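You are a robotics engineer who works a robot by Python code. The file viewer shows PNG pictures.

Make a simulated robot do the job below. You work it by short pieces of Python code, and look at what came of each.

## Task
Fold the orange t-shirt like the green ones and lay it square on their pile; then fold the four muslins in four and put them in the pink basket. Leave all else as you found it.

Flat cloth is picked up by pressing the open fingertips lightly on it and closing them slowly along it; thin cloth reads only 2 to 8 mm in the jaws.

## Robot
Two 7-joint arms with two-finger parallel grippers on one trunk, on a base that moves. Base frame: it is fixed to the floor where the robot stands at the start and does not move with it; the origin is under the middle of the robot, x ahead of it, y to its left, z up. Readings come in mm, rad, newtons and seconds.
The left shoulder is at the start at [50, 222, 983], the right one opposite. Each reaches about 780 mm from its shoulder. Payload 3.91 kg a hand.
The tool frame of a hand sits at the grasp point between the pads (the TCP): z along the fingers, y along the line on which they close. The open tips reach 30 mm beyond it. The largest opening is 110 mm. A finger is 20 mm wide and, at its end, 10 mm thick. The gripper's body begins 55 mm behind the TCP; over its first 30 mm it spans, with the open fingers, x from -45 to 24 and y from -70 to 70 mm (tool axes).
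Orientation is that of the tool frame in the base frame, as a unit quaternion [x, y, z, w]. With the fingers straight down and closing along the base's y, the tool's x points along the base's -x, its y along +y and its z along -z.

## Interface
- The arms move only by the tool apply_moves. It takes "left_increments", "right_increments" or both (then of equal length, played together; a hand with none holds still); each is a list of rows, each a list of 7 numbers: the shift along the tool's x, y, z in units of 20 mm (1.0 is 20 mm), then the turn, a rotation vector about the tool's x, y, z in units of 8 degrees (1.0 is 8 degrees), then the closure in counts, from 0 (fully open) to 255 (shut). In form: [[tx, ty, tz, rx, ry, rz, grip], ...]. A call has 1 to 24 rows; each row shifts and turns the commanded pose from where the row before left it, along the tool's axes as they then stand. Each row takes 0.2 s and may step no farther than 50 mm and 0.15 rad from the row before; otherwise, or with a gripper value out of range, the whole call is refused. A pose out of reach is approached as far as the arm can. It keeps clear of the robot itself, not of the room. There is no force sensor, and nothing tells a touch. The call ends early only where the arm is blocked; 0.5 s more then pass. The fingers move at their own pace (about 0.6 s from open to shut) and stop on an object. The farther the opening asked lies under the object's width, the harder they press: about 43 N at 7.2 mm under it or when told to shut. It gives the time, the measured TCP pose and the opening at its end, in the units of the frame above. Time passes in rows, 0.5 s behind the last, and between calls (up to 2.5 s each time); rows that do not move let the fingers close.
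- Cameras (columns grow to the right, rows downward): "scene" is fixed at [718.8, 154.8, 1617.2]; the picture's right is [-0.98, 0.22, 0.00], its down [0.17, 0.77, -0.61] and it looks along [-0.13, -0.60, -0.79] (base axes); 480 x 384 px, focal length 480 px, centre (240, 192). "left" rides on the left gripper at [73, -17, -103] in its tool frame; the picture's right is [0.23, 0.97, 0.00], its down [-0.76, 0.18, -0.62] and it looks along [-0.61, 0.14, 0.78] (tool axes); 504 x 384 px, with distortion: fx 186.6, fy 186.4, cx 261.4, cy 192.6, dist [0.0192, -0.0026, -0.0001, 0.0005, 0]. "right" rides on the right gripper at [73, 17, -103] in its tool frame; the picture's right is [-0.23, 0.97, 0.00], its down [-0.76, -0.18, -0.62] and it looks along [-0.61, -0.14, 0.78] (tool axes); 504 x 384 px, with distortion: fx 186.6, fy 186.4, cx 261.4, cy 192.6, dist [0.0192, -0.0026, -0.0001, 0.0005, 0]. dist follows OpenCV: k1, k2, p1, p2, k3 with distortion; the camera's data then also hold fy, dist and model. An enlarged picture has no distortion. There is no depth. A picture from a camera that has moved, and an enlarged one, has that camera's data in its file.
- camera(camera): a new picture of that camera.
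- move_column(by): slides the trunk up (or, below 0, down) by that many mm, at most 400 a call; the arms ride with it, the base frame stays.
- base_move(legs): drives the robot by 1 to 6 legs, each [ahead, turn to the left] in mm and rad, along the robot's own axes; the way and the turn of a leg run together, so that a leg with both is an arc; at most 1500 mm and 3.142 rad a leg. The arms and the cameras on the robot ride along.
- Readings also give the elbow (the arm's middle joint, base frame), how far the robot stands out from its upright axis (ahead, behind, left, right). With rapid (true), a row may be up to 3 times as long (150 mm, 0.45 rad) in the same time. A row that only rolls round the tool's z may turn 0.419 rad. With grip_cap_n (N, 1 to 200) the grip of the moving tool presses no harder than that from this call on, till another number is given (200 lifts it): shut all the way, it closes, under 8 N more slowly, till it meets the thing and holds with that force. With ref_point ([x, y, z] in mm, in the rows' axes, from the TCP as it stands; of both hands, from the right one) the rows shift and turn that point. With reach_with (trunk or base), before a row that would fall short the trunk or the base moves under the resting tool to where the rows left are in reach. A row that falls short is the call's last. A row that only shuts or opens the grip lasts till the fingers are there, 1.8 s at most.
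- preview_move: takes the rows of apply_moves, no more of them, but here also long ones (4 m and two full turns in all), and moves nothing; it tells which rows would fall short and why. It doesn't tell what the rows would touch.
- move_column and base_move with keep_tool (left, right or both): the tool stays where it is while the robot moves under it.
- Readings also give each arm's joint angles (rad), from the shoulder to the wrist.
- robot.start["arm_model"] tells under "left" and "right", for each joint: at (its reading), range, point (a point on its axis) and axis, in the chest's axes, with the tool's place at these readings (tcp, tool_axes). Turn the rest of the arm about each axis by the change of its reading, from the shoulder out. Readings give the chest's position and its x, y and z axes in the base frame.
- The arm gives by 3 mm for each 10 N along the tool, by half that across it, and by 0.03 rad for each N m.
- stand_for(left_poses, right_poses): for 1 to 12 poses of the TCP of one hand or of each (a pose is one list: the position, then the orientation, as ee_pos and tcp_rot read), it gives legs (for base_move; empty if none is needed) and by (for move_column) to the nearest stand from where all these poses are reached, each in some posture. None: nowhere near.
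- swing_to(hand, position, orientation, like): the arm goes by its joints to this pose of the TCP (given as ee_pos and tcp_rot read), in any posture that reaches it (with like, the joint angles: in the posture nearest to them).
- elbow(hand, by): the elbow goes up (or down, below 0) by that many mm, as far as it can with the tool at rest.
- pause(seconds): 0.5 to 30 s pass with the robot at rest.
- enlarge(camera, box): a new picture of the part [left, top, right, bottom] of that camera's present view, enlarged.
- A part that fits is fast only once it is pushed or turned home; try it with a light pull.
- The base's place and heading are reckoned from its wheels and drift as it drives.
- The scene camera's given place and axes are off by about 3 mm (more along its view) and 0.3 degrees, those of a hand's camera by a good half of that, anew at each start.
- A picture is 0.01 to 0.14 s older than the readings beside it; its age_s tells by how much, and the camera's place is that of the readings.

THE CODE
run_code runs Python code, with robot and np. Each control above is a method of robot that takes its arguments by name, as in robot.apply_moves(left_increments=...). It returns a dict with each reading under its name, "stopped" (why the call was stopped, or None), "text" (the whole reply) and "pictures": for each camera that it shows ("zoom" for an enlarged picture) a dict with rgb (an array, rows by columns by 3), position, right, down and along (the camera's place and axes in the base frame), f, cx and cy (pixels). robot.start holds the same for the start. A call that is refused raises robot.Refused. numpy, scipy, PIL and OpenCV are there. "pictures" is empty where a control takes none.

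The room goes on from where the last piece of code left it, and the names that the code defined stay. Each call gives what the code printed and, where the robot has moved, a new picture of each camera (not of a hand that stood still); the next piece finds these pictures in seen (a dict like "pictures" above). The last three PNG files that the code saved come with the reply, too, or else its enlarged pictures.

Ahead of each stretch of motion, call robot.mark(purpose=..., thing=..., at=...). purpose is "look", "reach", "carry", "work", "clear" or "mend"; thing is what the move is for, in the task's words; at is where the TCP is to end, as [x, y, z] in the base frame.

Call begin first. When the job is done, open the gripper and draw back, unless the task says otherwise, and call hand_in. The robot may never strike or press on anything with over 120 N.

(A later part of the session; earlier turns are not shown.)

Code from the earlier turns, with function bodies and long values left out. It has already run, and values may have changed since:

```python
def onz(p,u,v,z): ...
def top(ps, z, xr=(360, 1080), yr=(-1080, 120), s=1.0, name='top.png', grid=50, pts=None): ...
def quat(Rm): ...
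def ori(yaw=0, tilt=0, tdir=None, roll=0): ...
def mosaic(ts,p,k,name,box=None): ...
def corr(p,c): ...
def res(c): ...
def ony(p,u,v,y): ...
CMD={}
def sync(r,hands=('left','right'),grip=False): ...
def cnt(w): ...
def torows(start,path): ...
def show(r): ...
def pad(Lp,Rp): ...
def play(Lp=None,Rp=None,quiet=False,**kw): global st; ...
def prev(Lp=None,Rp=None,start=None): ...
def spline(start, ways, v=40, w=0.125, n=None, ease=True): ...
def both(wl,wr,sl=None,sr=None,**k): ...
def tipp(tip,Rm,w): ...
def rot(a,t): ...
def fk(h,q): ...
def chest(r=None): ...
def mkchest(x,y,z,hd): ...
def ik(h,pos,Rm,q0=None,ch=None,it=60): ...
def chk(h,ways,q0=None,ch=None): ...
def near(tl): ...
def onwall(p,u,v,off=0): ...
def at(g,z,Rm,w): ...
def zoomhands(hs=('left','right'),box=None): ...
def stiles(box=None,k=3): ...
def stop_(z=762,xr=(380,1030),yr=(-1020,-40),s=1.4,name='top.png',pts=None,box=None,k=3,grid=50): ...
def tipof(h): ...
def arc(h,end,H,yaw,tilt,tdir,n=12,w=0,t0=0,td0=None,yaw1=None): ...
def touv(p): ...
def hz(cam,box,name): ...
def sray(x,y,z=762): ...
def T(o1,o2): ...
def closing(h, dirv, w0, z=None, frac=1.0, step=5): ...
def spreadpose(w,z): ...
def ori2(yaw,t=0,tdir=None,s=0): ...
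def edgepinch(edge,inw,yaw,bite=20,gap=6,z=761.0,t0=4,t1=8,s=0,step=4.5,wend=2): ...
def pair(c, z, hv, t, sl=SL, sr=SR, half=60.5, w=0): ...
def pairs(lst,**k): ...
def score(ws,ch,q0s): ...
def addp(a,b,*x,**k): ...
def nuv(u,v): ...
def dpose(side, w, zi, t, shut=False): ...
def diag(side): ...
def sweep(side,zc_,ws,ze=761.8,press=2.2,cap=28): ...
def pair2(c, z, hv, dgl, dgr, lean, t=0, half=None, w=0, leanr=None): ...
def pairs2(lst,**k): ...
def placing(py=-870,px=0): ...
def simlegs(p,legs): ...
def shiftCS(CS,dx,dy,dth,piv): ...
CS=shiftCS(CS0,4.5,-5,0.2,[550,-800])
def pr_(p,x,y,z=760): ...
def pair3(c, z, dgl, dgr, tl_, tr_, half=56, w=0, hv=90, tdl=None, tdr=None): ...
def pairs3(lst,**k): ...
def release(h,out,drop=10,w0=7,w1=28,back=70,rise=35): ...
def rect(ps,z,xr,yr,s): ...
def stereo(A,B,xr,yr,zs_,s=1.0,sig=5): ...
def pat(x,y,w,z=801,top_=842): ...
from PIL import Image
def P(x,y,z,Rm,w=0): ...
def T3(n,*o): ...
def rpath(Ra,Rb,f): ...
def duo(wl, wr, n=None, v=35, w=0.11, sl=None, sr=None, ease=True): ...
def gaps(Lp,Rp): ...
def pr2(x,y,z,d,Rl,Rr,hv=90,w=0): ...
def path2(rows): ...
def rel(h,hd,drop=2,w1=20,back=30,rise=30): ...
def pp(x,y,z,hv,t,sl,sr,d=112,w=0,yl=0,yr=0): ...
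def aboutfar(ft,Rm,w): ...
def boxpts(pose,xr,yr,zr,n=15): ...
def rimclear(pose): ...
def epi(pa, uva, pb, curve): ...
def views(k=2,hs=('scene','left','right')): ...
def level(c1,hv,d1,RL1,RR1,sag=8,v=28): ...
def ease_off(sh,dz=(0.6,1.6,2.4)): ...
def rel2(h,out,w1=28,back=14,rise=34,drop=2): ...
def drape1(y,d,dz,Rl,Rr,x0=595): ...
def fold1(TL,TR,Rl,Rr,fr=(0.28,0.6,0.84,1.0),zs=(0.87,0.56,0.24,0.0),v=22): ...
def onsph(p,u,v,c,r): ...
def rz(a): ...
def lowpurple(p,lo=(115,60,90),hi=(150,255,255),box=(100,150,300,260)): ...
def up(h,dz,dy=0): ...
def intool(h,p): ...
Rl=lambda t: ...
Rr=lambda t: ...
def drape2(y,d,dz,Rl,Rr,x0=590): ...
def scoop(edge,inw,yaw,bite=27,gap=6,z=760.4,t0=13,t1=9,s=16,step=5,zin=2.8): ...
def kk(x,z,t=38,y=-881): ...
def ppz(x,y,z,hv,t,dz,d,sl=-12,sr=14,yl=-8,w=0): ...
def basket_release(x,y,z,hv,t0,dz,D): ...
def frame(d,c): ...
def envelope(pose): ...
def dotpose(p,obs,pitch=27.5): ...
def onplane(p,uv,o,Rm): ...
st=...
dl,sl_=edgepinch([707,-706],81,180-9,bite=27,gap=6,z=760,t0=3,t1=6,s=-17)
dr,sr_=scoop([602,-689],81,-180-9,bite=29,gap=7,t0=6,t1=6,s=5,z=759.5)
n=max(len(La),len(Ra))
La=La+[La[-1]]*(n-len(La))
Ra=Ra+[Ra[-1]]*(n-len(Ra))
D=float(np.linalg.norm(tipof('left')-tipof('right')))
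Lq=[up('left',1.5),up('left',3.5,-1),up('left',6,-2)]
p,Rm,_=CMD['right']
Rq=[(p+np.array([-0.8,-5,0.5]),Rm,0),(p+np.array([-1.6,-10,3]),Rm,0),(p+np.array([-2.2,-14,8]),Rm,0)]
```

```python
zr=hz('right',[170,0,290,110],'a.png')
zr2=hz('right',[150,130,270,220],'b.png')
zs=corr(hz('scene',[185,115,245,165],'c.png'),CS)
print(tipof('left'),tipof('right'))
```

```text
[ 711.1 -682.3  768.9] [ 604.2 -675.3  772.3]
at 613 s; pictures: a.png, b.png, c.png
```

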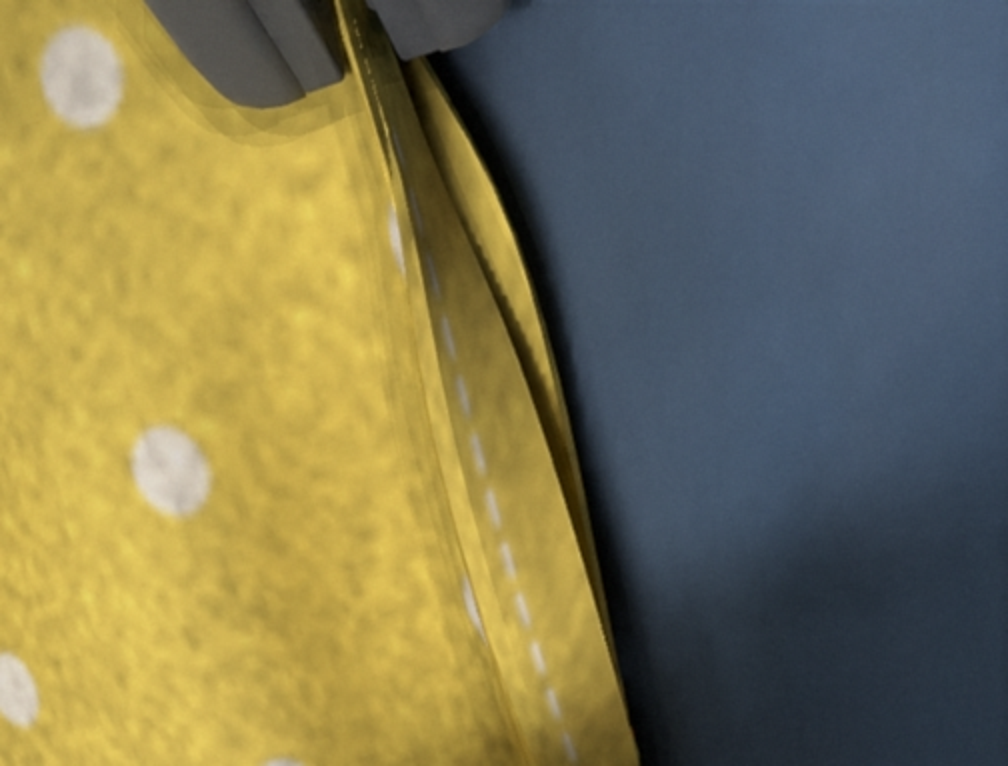

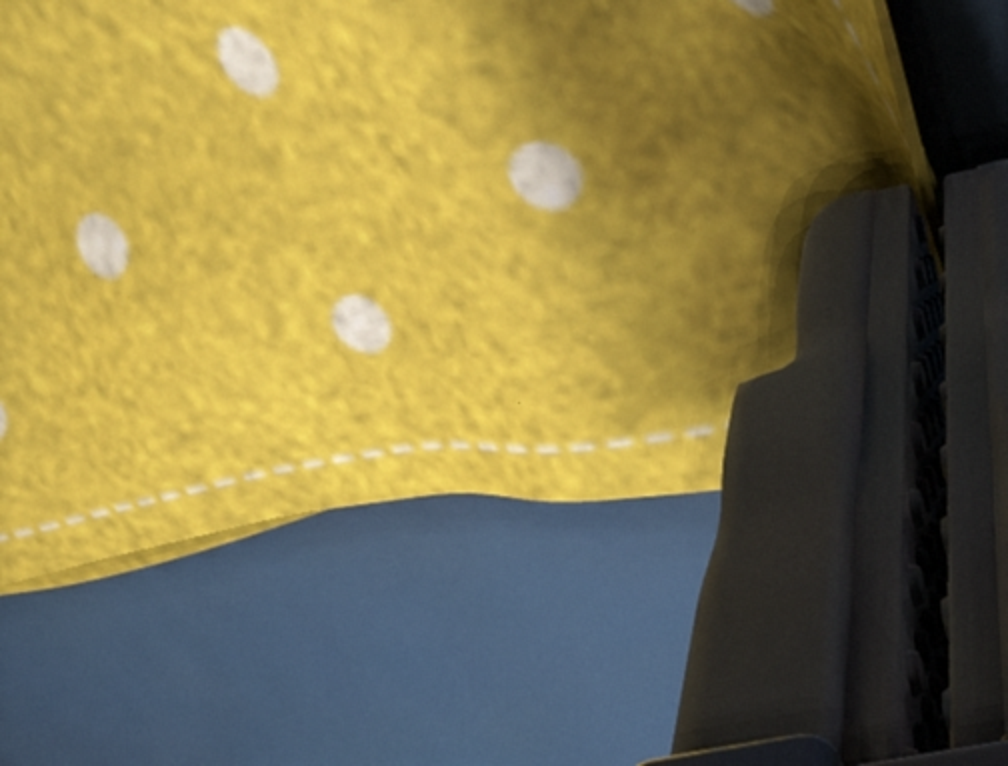

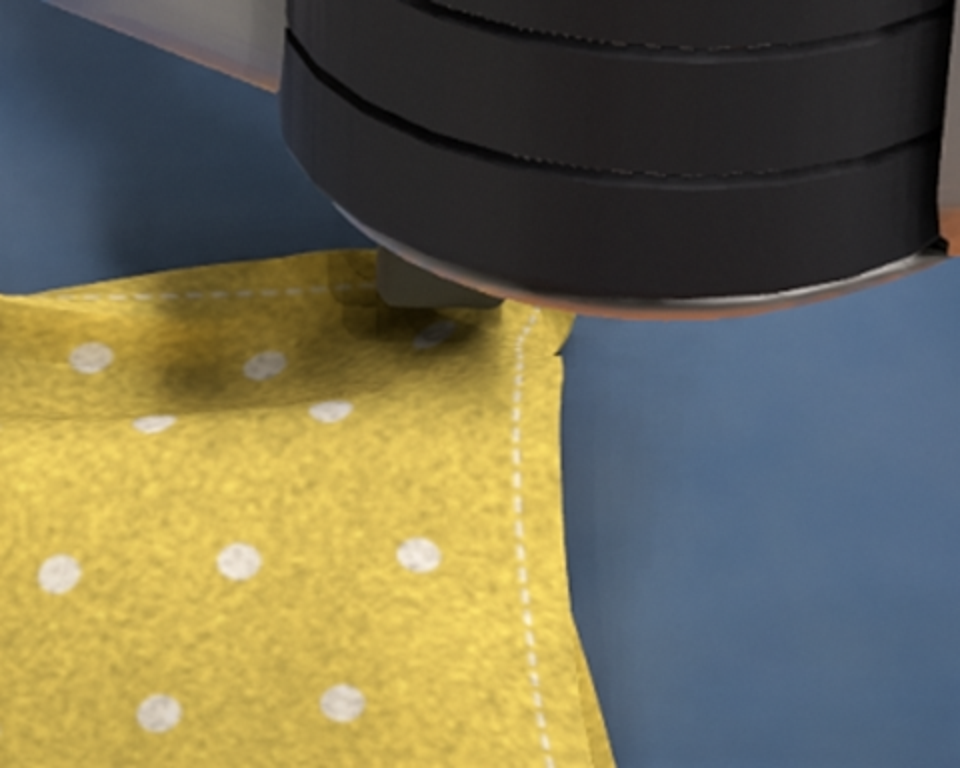

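```python
dr,sr_=edgepinch([604,-680],84,-180-6,bite=30,gap=9,z=759.7,t0=3,t1=6,s=2)
Rm=dr[0][1];tp=tipof('right')
Rq=[tipp(tp+np.array([0,-2,0]),rpath(CMD['right'][1],Rm,0.3),14),tipp([604.5,-674,777],rpath(CMD['right'][1],Rm,0.7),28),tipp([605,-669.6,776],Rm,39)]+dr[2:]
tl=tipof('left')
Rl2=ori2(171,6,81,-20)
Lq=[tipp(tl,rpath(CMD['left'][1],Rl2,f),0) for f in (0.5,1.0)];Lq+=[Lq[-1]]*(len(Rq)-2)
print(rimclear(Lq[-1]),[np.round(x[0]+30*x[1][:,2],1).tolist() for x in Rq])
t=prev(Lq+[Lq[-1]]*len(sr_),Rq+sr_);print(t[:500])
if 'short' not in t:
    robot.mark(purpose='mend',thing='yellow muslin, grip both layers of its end',at=list(map(float,dr[-1][0])))
    play(Lq,Rq)
    zr=hz('right',[180,80,340,220],'b.png')
    zs=corr(hz('scene',[140,110,240,180],'c.png'),CS)
```

```text
(np.float64(14.5), None) [[604.2, -677.3, 772.3], [604.5, -674.0, 777.0], [605.0, -669.6, 776.0], [605.1, -669.6, 765.0], [605.1, -669.6, 761.5], [605.1, -669.6, 760.0]]
every row is in reach
left [ 718.7 -688.   797.2] err [-2.  -1.2  0.2] ang 0.3 w 3.1 q [1.7, 0.17, -1.88, 0.96, -1.12, 1.73, 0.82] elb [603.0, -493.0, 1015.0]
right [ 605.5 -670.9  791.7] err [1.6 0.1 1.7] ang 0.1 w 38.7 q [1.67, 0.04, -1.69, 1.57, -1.5, 1.4, 1.41] elb [503.0, -951.0, 1013.0]
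t 614.2 chest [210.7, -665.9, 984.5] stopped None
at 614 s; pictures: scene, right, b.png, c.png
```

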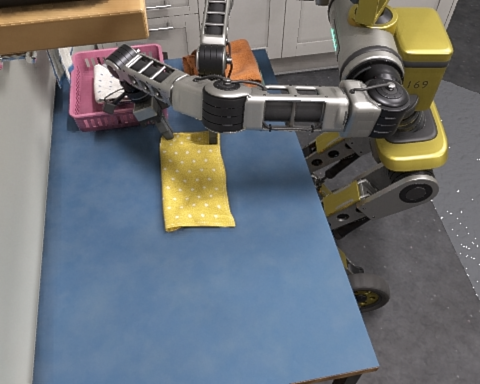

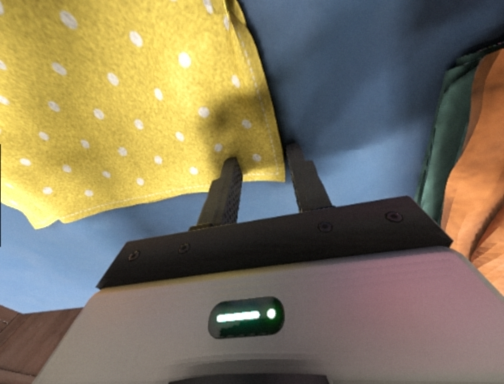

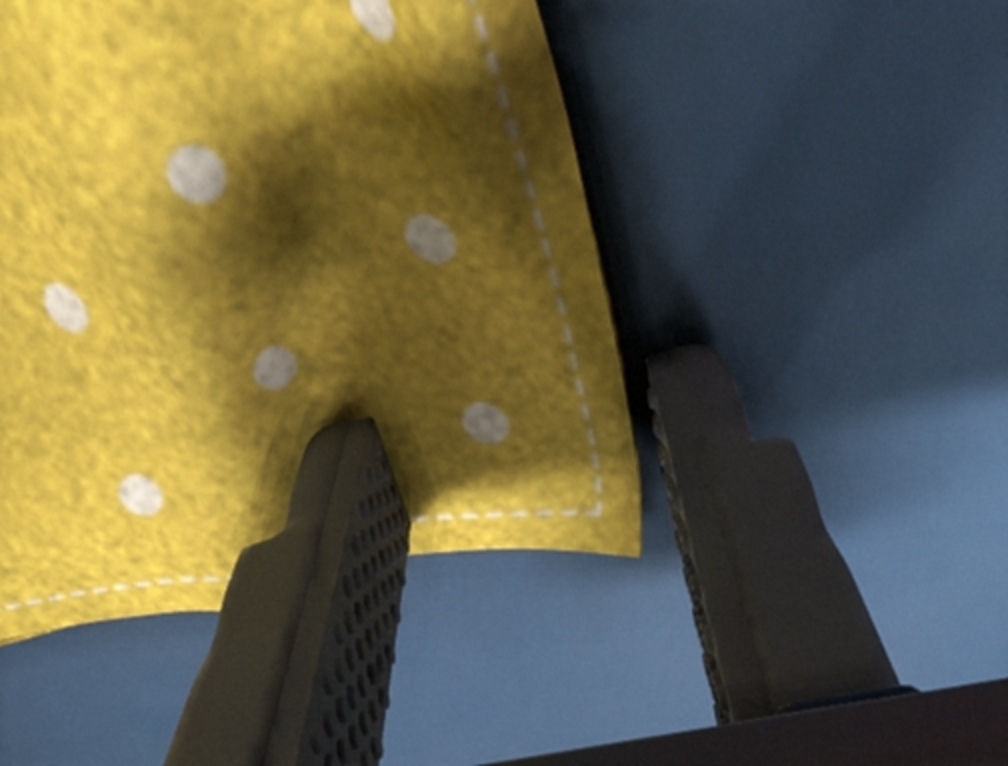

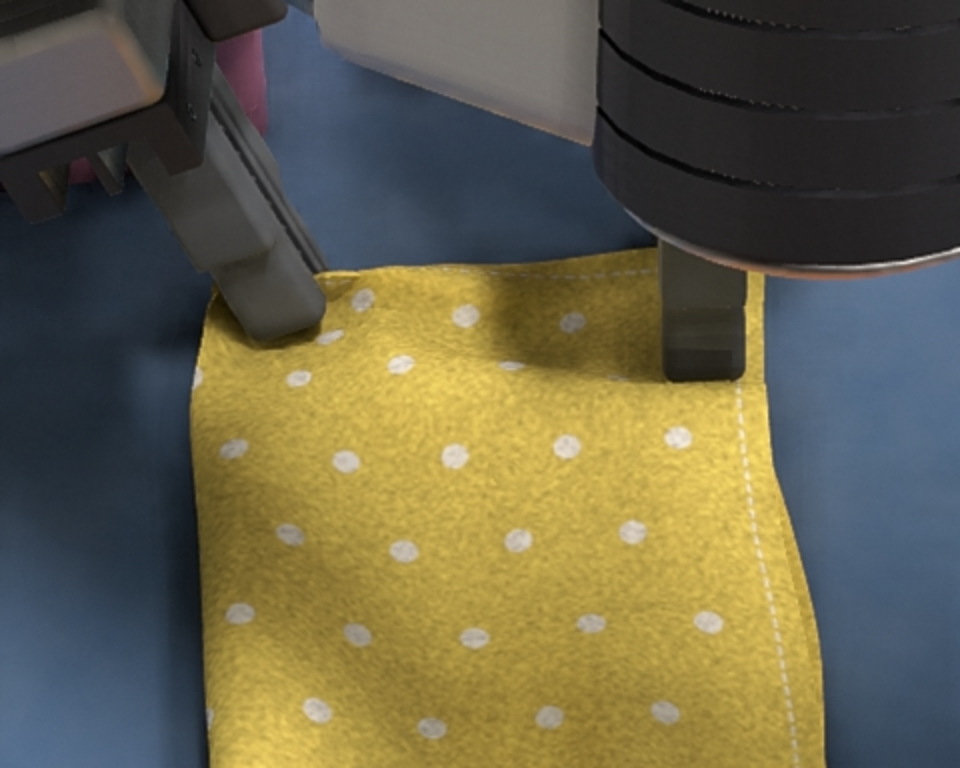

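```python
robot.mark(purpose='mend',thing='yellow muslin, grip both layers of its end',at=list(map(float,sr_[-1][0])))
play(None,sr_+[sr_[-1]])
zr=hz('right',[200,90,320,200],'a.png')
print(tipof('left'),tipof('right'))
```

```text
left [ 718.5 -688.2  797.2] err [-2.2 -1.4  0.2] ang 0.3 w 3.1 q [1.7, 0.17, -1.88, 0.96, -1.12, 1.73, 0.82] elb [603.0, -493.0, 1015.0]
right [ 607.1 -655.6  792.2] err [ 1.4 -1.4  2.3] ang 1.0 w 2.8 q [1.66, 0.02, -1.68, 1.55, -1.5, 1.37, 1.42] elb [505.0, -943.0, 1009.0]
t 616.3 chest [210.5, -666.2, 984.4] stopped None
[ 711.1 -682.3  768.9] [ 607.  -651.2  760. ]
at 616 s; pictures: scene, right, a.png
```

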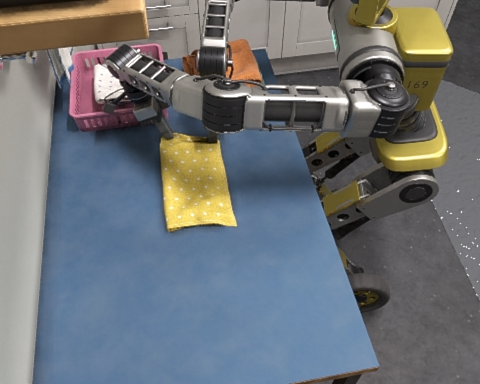

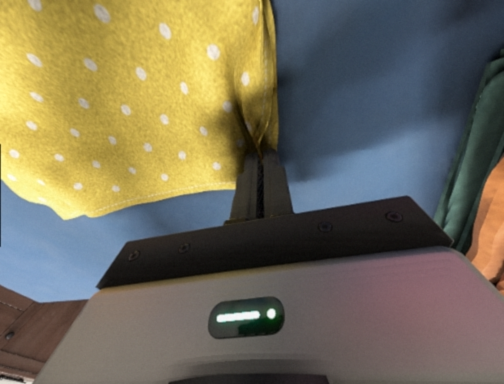

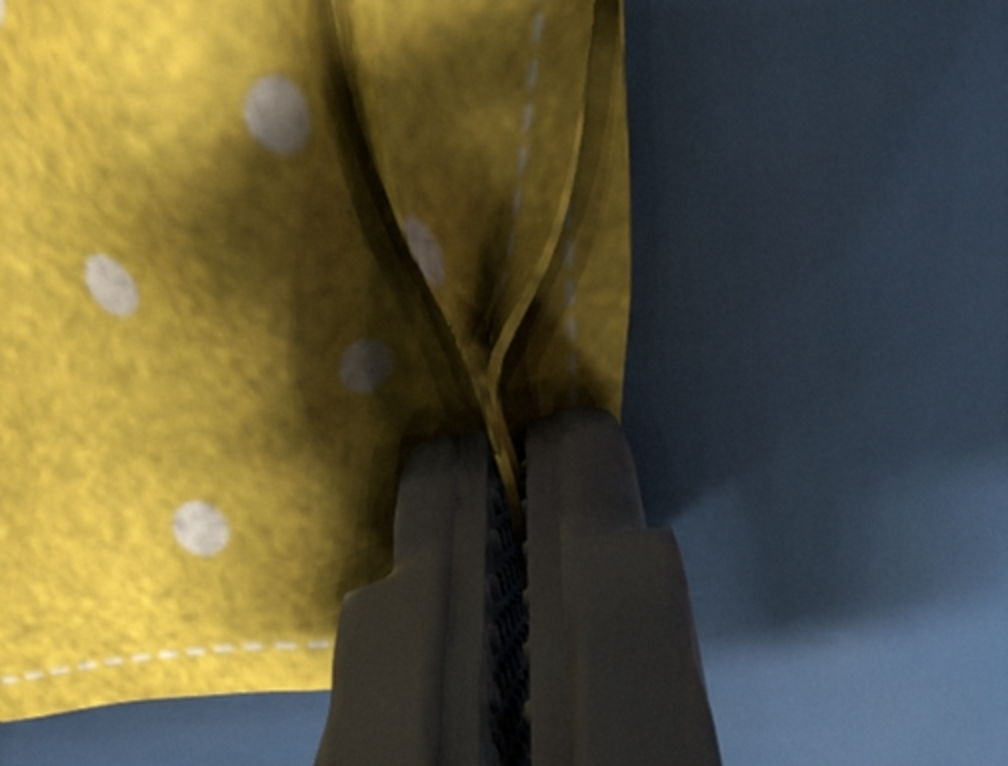

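```python
d=np.array([np.cos(np.radians(84)),np.sin(np.radians(84))]);fi=np.array([607.1,-650.2])
def ps(w,t,dz=0): return at(fi-d*w/2,760.4+(w/2+6)*np.sin(np.radians(t))+0.35+dz,ori2(-186,t,84,2),w)
Rq=[ps(8,10),ps(14,10),ps(20,9),ps(25,8),ps(25,8,3),ps(32,7,10),ps(44,6,20),ps(48,6,30),ps(48,6,34),ps(48,6,34),ps(48,6,34)]
tl=tipof('left');Rl2=CMD['left'][1]
Lq=[tipp(tl,Rl2,0)]*5+[tipp(tl+np.array([0,a,b]),Rl2,0) for a,b in ((0,4),(0.5,12),(1.5,23),(3,34),(4,42),(4.5,46))]
t=prev(Lq,Rq);print(t[:500])
if 'short' not in t:
    robot.mark(purpose='mend',thing='yellow muslin, grip both layers of its end',at=list(map(float,Rq[-1][0])))
    play(Lq,Rq)
    zr=hz('right',[160,40,340,200],'b.png')
    zs=corr(hz('scene',[140,100,250,190],'c.png'),CS)
    zl=hz('left',[190,90,350,210],'a.png')
```

```text
every row is in reach
left [ 718.9 -683.3  842.9] err [-1.8 -1.  -0.1] ang 0.3 w 3.0 q [1.77, 0.19, -1.85, 0.97, -1.09, 1.81, 0.83] elb [600.0, -487.0, 1038.0]
right [ 604.7 -677.   827.4] err [ 1.5  0.1 -0.3] ang 0.4 w 48.4 q [1.72, 0.1, -1.62, 1.61, -1.44, 1.42, 1.4] elb [498.0, -966.0, 1027.0]
t 619.0 chest [210.9, -665.9, 984.4] stopped None
at 619 s; pictures: scene, right, left, b.png, c.png, a.png
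```

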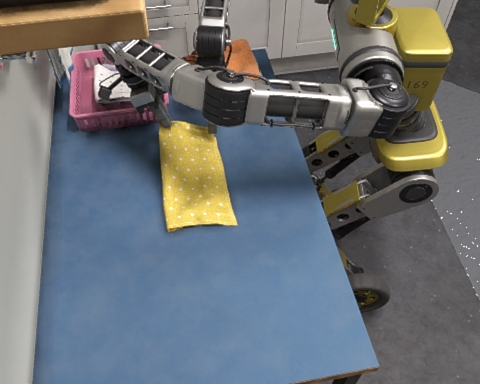

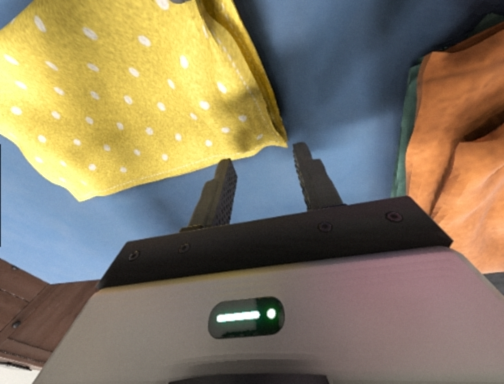

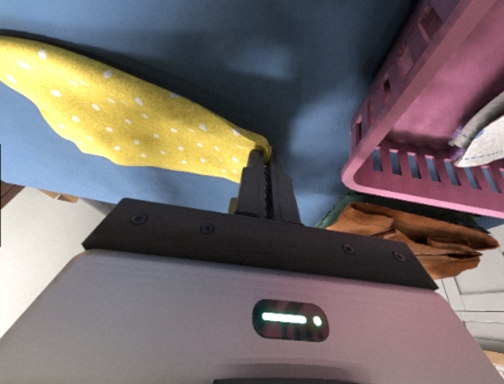

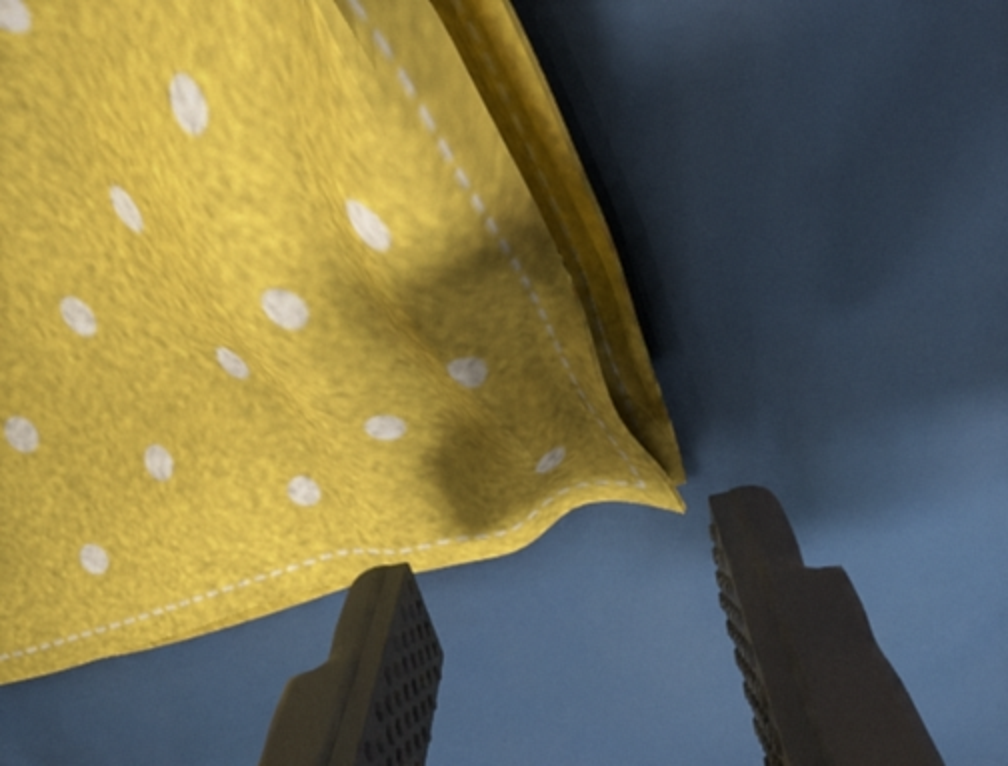

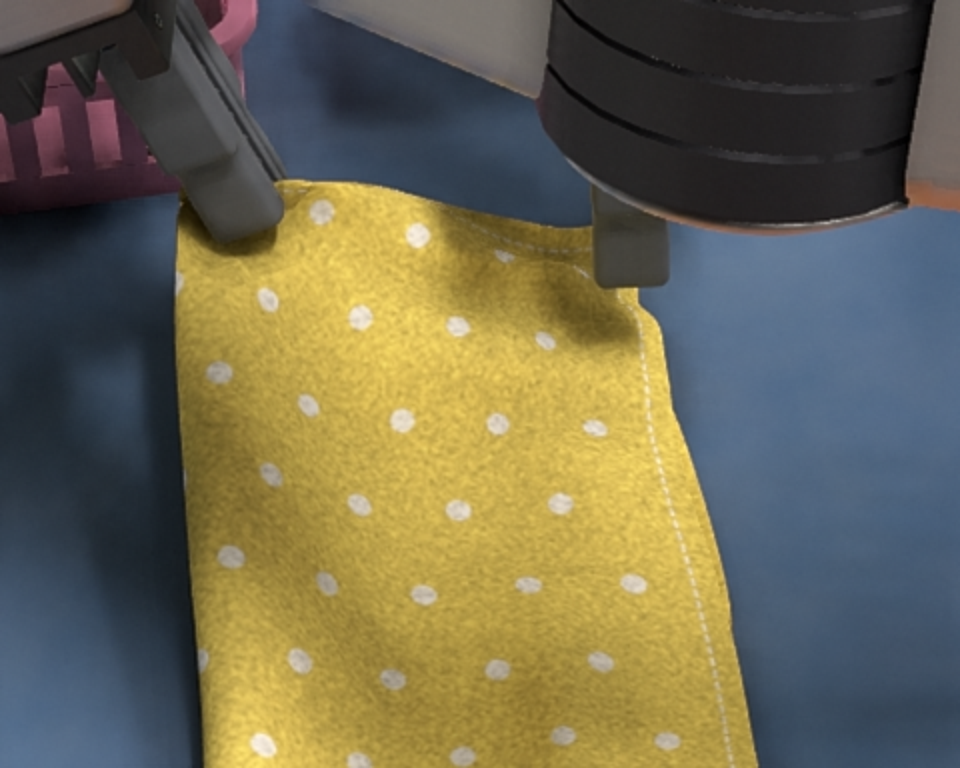

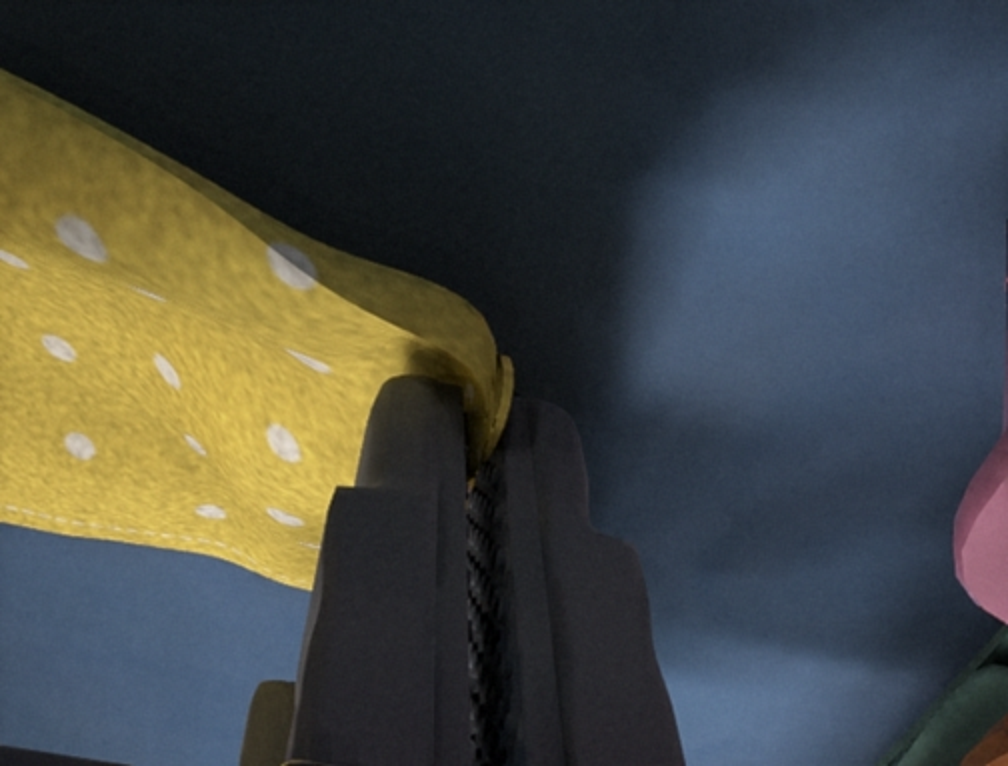

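```python
for n,a,b in [('d1',(368,225),(417,235)),('d2',(468,372),(505,256)),('d3',(550,460),(583,272)),('e1',(188,103),(360,317)),('e2',(285,309),(457,326)),('e3',(385,427),(545,340))]:
    T3(n,(zr,a),(zs,b))
print('low corner',onz(zr,685/2,483/2,761.5))
for uv in [(660,390),(635,310),(600,210),(560,110),(510,0)]:
    print(uv,[np.round(onz(zr,uv[0]/2,uv[1]/2,z)).tolist() for z in (762,770,780,790)])
sil=[(285,182),(350,183),(420,198),(480,215),(550,228),(590,226)]
for uv in [(635,310),(600,210),(560,110),(510,0)]: print('low',epi(zr,uv,zs,sil))
for uv in [(620,420),(580,295),(530,180),(480,80)]: print('top',epi(zr,uv,zs,sil))
for uv in [(600,503),(510,552),(400,574)]: print('side',onz(zr,uv[0]/2,uv[1]/2,766))
print(tipof('left'),tipof('right'))
```

```text
d1 [ 665.8 -669.9  806.5] [1.3, 1.3]
d2 [ 642.2 -671.   792.5] [1.0, 1.0]
d3 [ 620.4 -674.9  777.7] [0.7, 0.7]
e1 [ 685.2 -650.8  797.3] [1.3, 1.3]
e2 [ 659.1 -647.8  791.5] [1.3, 1.3]
e3 [ 635.2 -649.5  779. ] [1.0, 1.0]
low corner [ 602.2 -695.   761.5]
(660, 390) [[621.0, -695.0, 762.0], [623.0, -696.0, 770.0], [626.0, -697.0, 780.0], [629.0, -698.0, 790.0]]
(635, 310) [[636.0, -695.0, 762.0], [637.0, -695.0, 770.0], [639.0, -696.0, 780.0], [641.0, -697.0, 790.0]]
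(600, 210) [[652.0, -693.0, 762.0], [653.0, -694.0, 770.0], [654.0, -695.0, 780.0], [655.0, -696.0, 790.0]]
(560, 110) [[667.0, -691.0, 762.0], [667.0, -692.0, 770.0], [667.0, -694.0, 780.0], [668.0, -695.0, 790.0]]
(510, 0) [[682.0, -689.0, 762.0], [682.0, -690.0, 770.0], [681.0, -691.0, 780.0], [680.0, -693.0, 790.0]]
low (array([ 639.8, -696.4,  781.3]), 0.2, array([504.5, 219.5]))
low (array([ 655.1, -696.3,  789.7]), 0.0, array([450. , 206.5]))
low (array([ 668. , -695.7,  797.8]), 0.2, array([402.5, 194.2]))
low (array([ 679.4, -694.5,  804.7]), 0.2, array([360.5, 185.2]))
top (array([ 623.9, -689.4,  781.6]), 0.1, array([564. , 227.3]))
top (array([ 645.6, -690.2,  789.6]), 0.1, array([487. , 216.3]))
top (array([ 662.2, -689.9,  799.9]), 0.0, array([426. , 199.7]))
top (array([ 673.5, -689. ,  806.7]), 0.2, array([385. , 190.5]))
side [ 604.8 -678.7  766. ]
side [ 600.  -657.9  766. ]
side [ 601.7 -633.5  766. ]
[ 711.1 -677.8  814.9] [ 604.6 -674.1  797.9]
at 619 s; pictures: none, as the robot has not moved
```

```python
d=np.array([np.cos(np.radians(88)),np.sin(np.radians(88))]);fi=np.array([620.5,-665.0])
def ps(w,t,dz=0,shut=False): return at(fi-d*w/2,759.6+(w/2+6)*np.sin(np.radians(t))+0.35+dz,ori2(-182,t,88,2),0 if shut else w)
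Rq=[ps(44,5,33),ps(42,4,24),ps(40,3.6,13),ps(40,3.6,5),ps(40,3.6,1.5),ps(40,3.6,0)]
tl=tipof('left');Rl2=CMD['left'][1]
Lq=[tipp(tl+np.array([0,0,b]),Rl2,0) for b in (0,-1,-3,-5,-6,-6)]
t=prev(Lq,Rq);print(t[:500])
if 'short' not in t:
    robot.mark(purpose='mend',thing='yellow muslin, grip both layers of its end',at=list(map(float,Rq[-1][0])))
    play(Lq,Rq)
    zr=hz('right',[190,70,340,210],'b.png')
    zs=corr(hz('scene',[140,100,250,190],'c.png'),CS)
```

```text
every row is in reach
left [ 719.4 -682.8  836.9] err [-1.3 -0.5 -0.1] ang 0.5 w 3.0 q [1.76, 0.19, -1.85, 0.97, -1.09, 1.79, 0.83] elb [601.0, -487.0, 1035.0]
right [ 620.3 -687.   792.2] err [ 1.6 -0.2  0.7] ang 0.6 w 40.4 q [1.66, 0.09, -1.68, 1.56, -1.5, 1.4, 1.29] elb [500.0, -964.0, 1009.0]
t 620.4 chest [210.7, -665.9, 984.5] stopped None
at 620 s; pictures: scene, right, left, b.png, c.png
```

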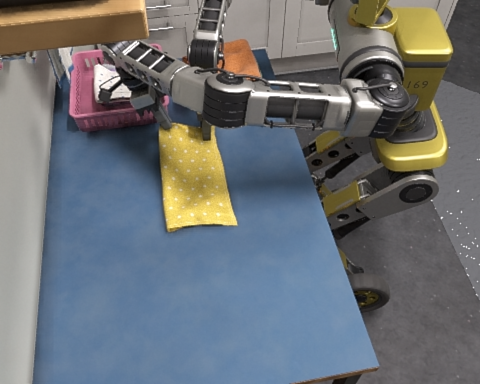

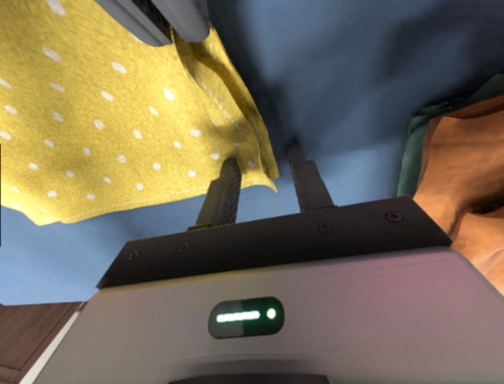

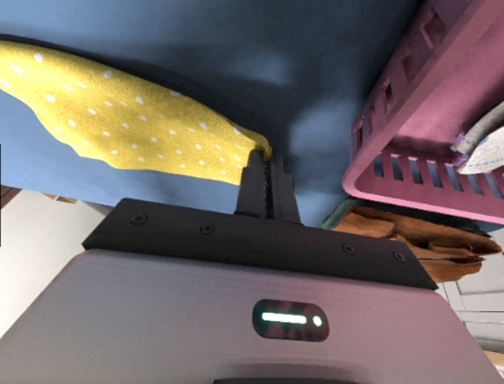

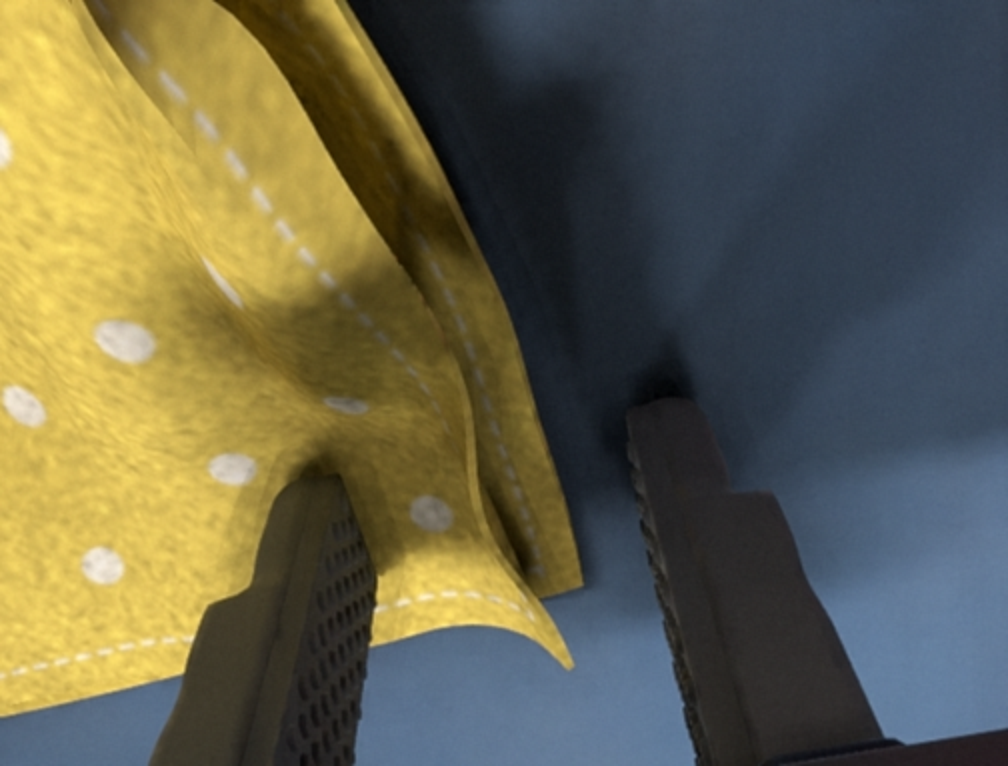

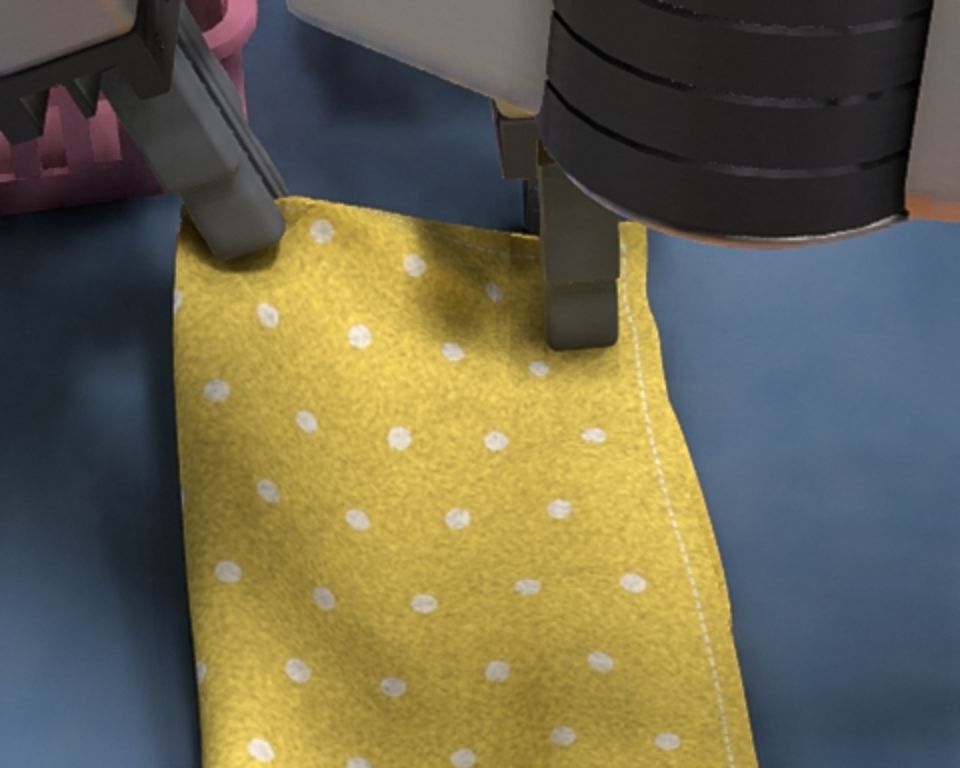

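```python
Rq=[ps(w,np.degrees(np.arcsin(2.6/(w+6))),-0.2) for w in (36,32,28,24,20)]
robot.mark(purpose='mend',thing='yellow muslin, grip both layers of its end',at=list(map(float,Rq[-1][0])))
play(None,Rq)
zr=hz('right',[200,90,330,210],'b.png')
```

```text
left [ 719.7 -682.1  836. ] err [-1.   0.2 -1. ] ang 0.8 w 3.0 q [1.76, 0.19, -1.85, 0.97, -1.09, 1.79, 0.82] elb [601.0, -485.0, 1034.0]
right [ 621.5 -679.   792.2] err [ 2.5 -1.   1. ] ang 1.0 w 18.9 q [1.65, 0.09, -1.67, 1.55, -1.5, 1.37, 1.29] elb [501.0, -964.0, 1005.0]
t 621.6 chest [210.8, -666.0, 984.4] stopped None
at 622 s; pictures: scene, right, b.png
```

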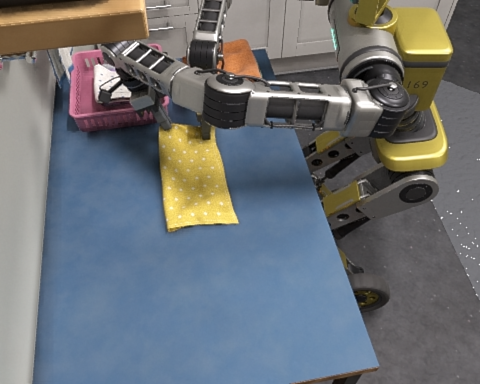

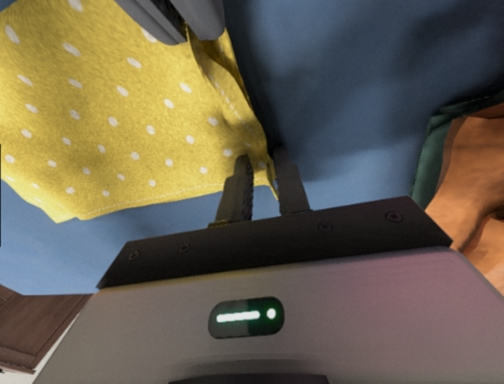

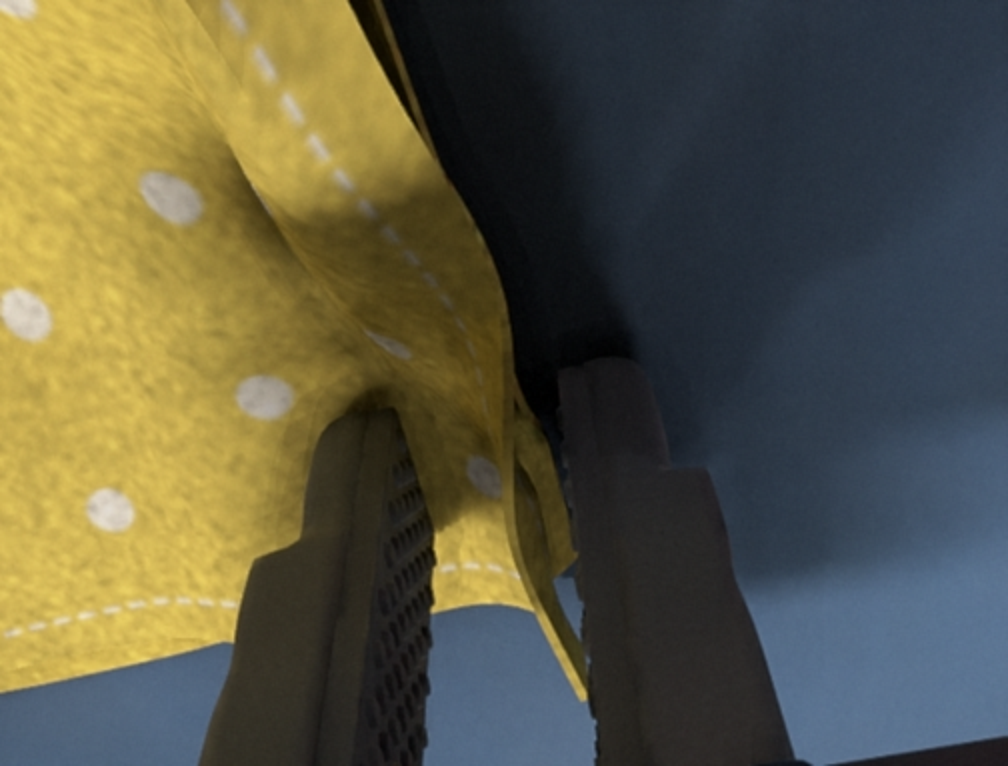

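```python
Rq=[ps(15,6.5,-0.2),ps(10,7,-0.2),ps(6,7,-0.2),ps(2,7,0,True),ps(2,7,0,True),ps(2,7,0,True)]
play(None,Rq)
zr=hz('right',[210,100,320,200],'b.png')
D=float(np.linalg.norm(tipof('left')-tipof('right')));print(D,tipof('left'),tipof('right'))
```

```text
left [ 720.  -680.9  835.9] err [-0.7  1.4 -1.1] ang 0.9 w 3.0 q [1.76, 0.2, -1.85, 0.98, -1.09, 1.79, 0.82] elb [601.0, -484.0, 1034.0]
right [ 622.3 -672.8  792.5] err [ 3.  -3.2  1.9] ang 1.9 w 5.7 q [1.64, 0.09, -1.66, 1.55, -1.51, 1.34, 1.31] elb [501.0, -964.0, 1003.0]
t 622.9 chest [210.6, -666.1, 984.4] stopped None
103.26704350746587 [ 711.1 -677.8  808.9] [ 620.5 -666.   760.8]
at 623 s; pictures: scene, right, b.png
```

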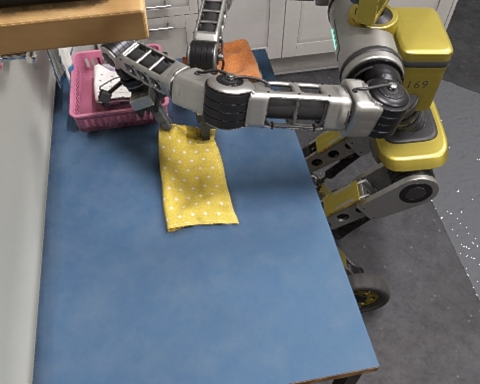

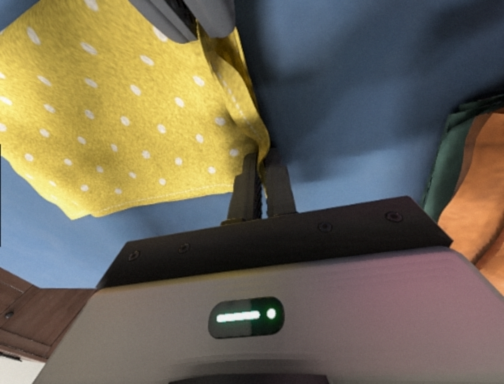

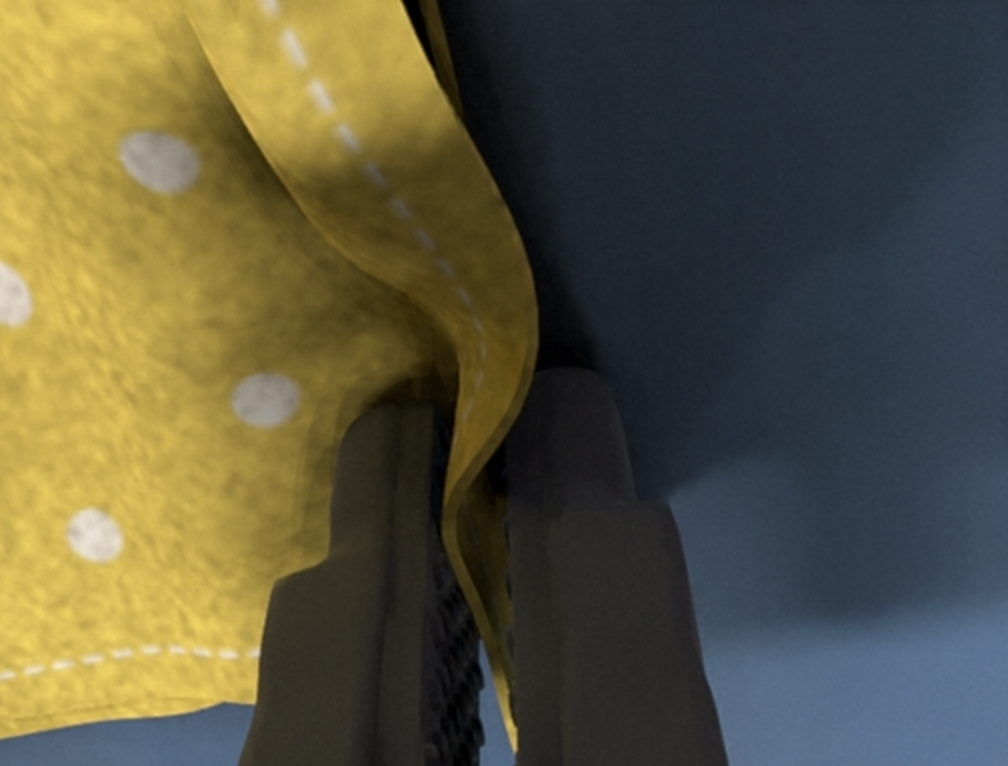

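```python
tr=tipof('right')
Rq=[tipp(tr+np.array([a,-1,b]),ori2(-182,7,88,s),0) for a,b,s in ((0,2.5,6),(-1,6,10),(-3,13,13),(-5,21,14))]
t=prev(None,Rq);print(t[:300])
robot.mark(purpose='carry',thing='yellow muslin, lift its end',at=list(map(float,Rq[-1][0])))
play(None,Rq)
zr=hz('right',[200,80,330,200],'b.png')
zs=corr(hz('scene',[140,100,250,190],'c.png'),CS)
D=float(np.linalg.norm(tipof('left')-tipof('right')));print(D,tipof('left'),tipof('right'))
```

```text
every row is in reach
left [ 719.2 -683.2  837. ] err [-1.5 -0.9  0. ] ang 0.3 w 3.0 q [1.76, 0.19, -1.85, 0.97, -1.09, 1.8, 0.83] elb [600.0, -488.0, 1035.0]
right [ 609.9 -669.8  810.4] err [ 1.8  0.5 -0.3] ang 0.2 w 2.5 q [1.74, 0.1, -1.7, 1.75, -1.66, 1.29, 1.51] elb [497.0, -968.0, 1032.0]
t 624.3 chest [210.9, -666.0, 984.3] stopped None
99.96197415514004 [ 711.1 -677.8  808.9] [ 615.5 -667.   781.8]
at 624 s; pictures: scene, right, b.png, c.png
```

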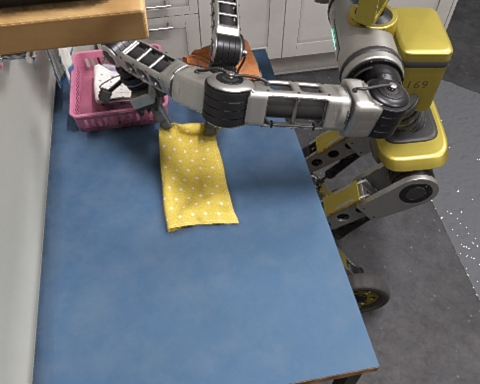

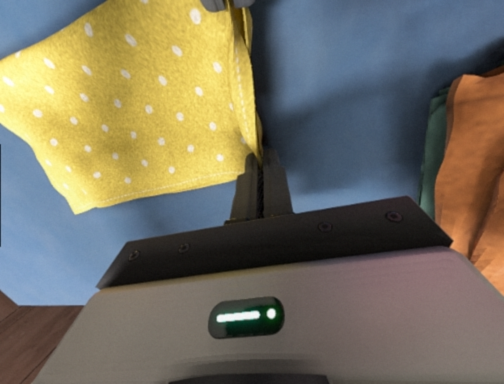

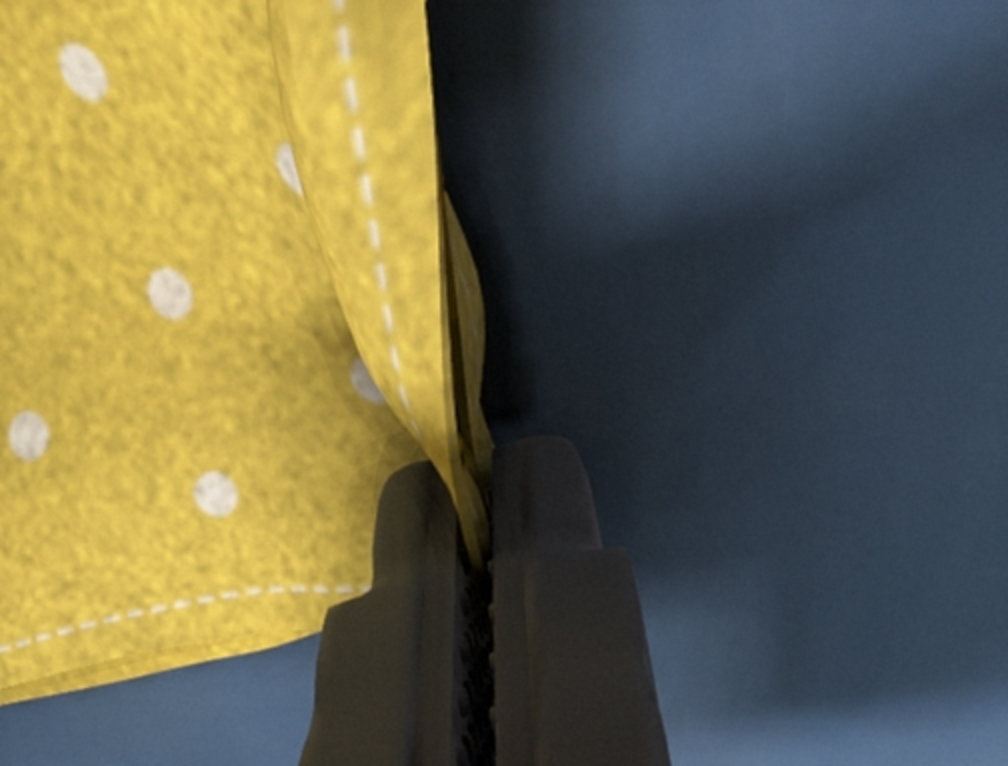

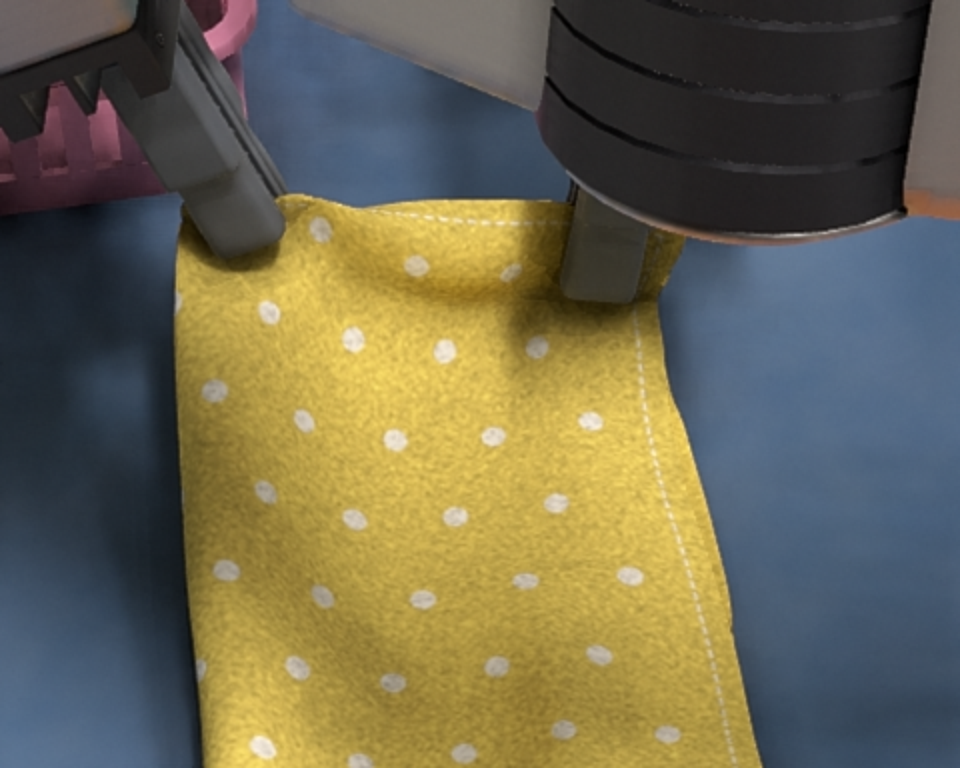

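```python
zr=hz('right',[235,125,290,185],'a.png')
im=zr['rgb'].astype(float);im=np.clip(255*(im/110)**0.7,0,255).astype(np.uint8);Image.fromarray(im).resize((1008,766),Image.BICUBIC).save('a.png')
zl=hz('left',[190,130,330,230],'b.png')
zs=corr(hz('scene',[180,105,240,155],'c.png'),CS)
```

```text
at 624 s; pictures: a.png, b.png, c.png
```

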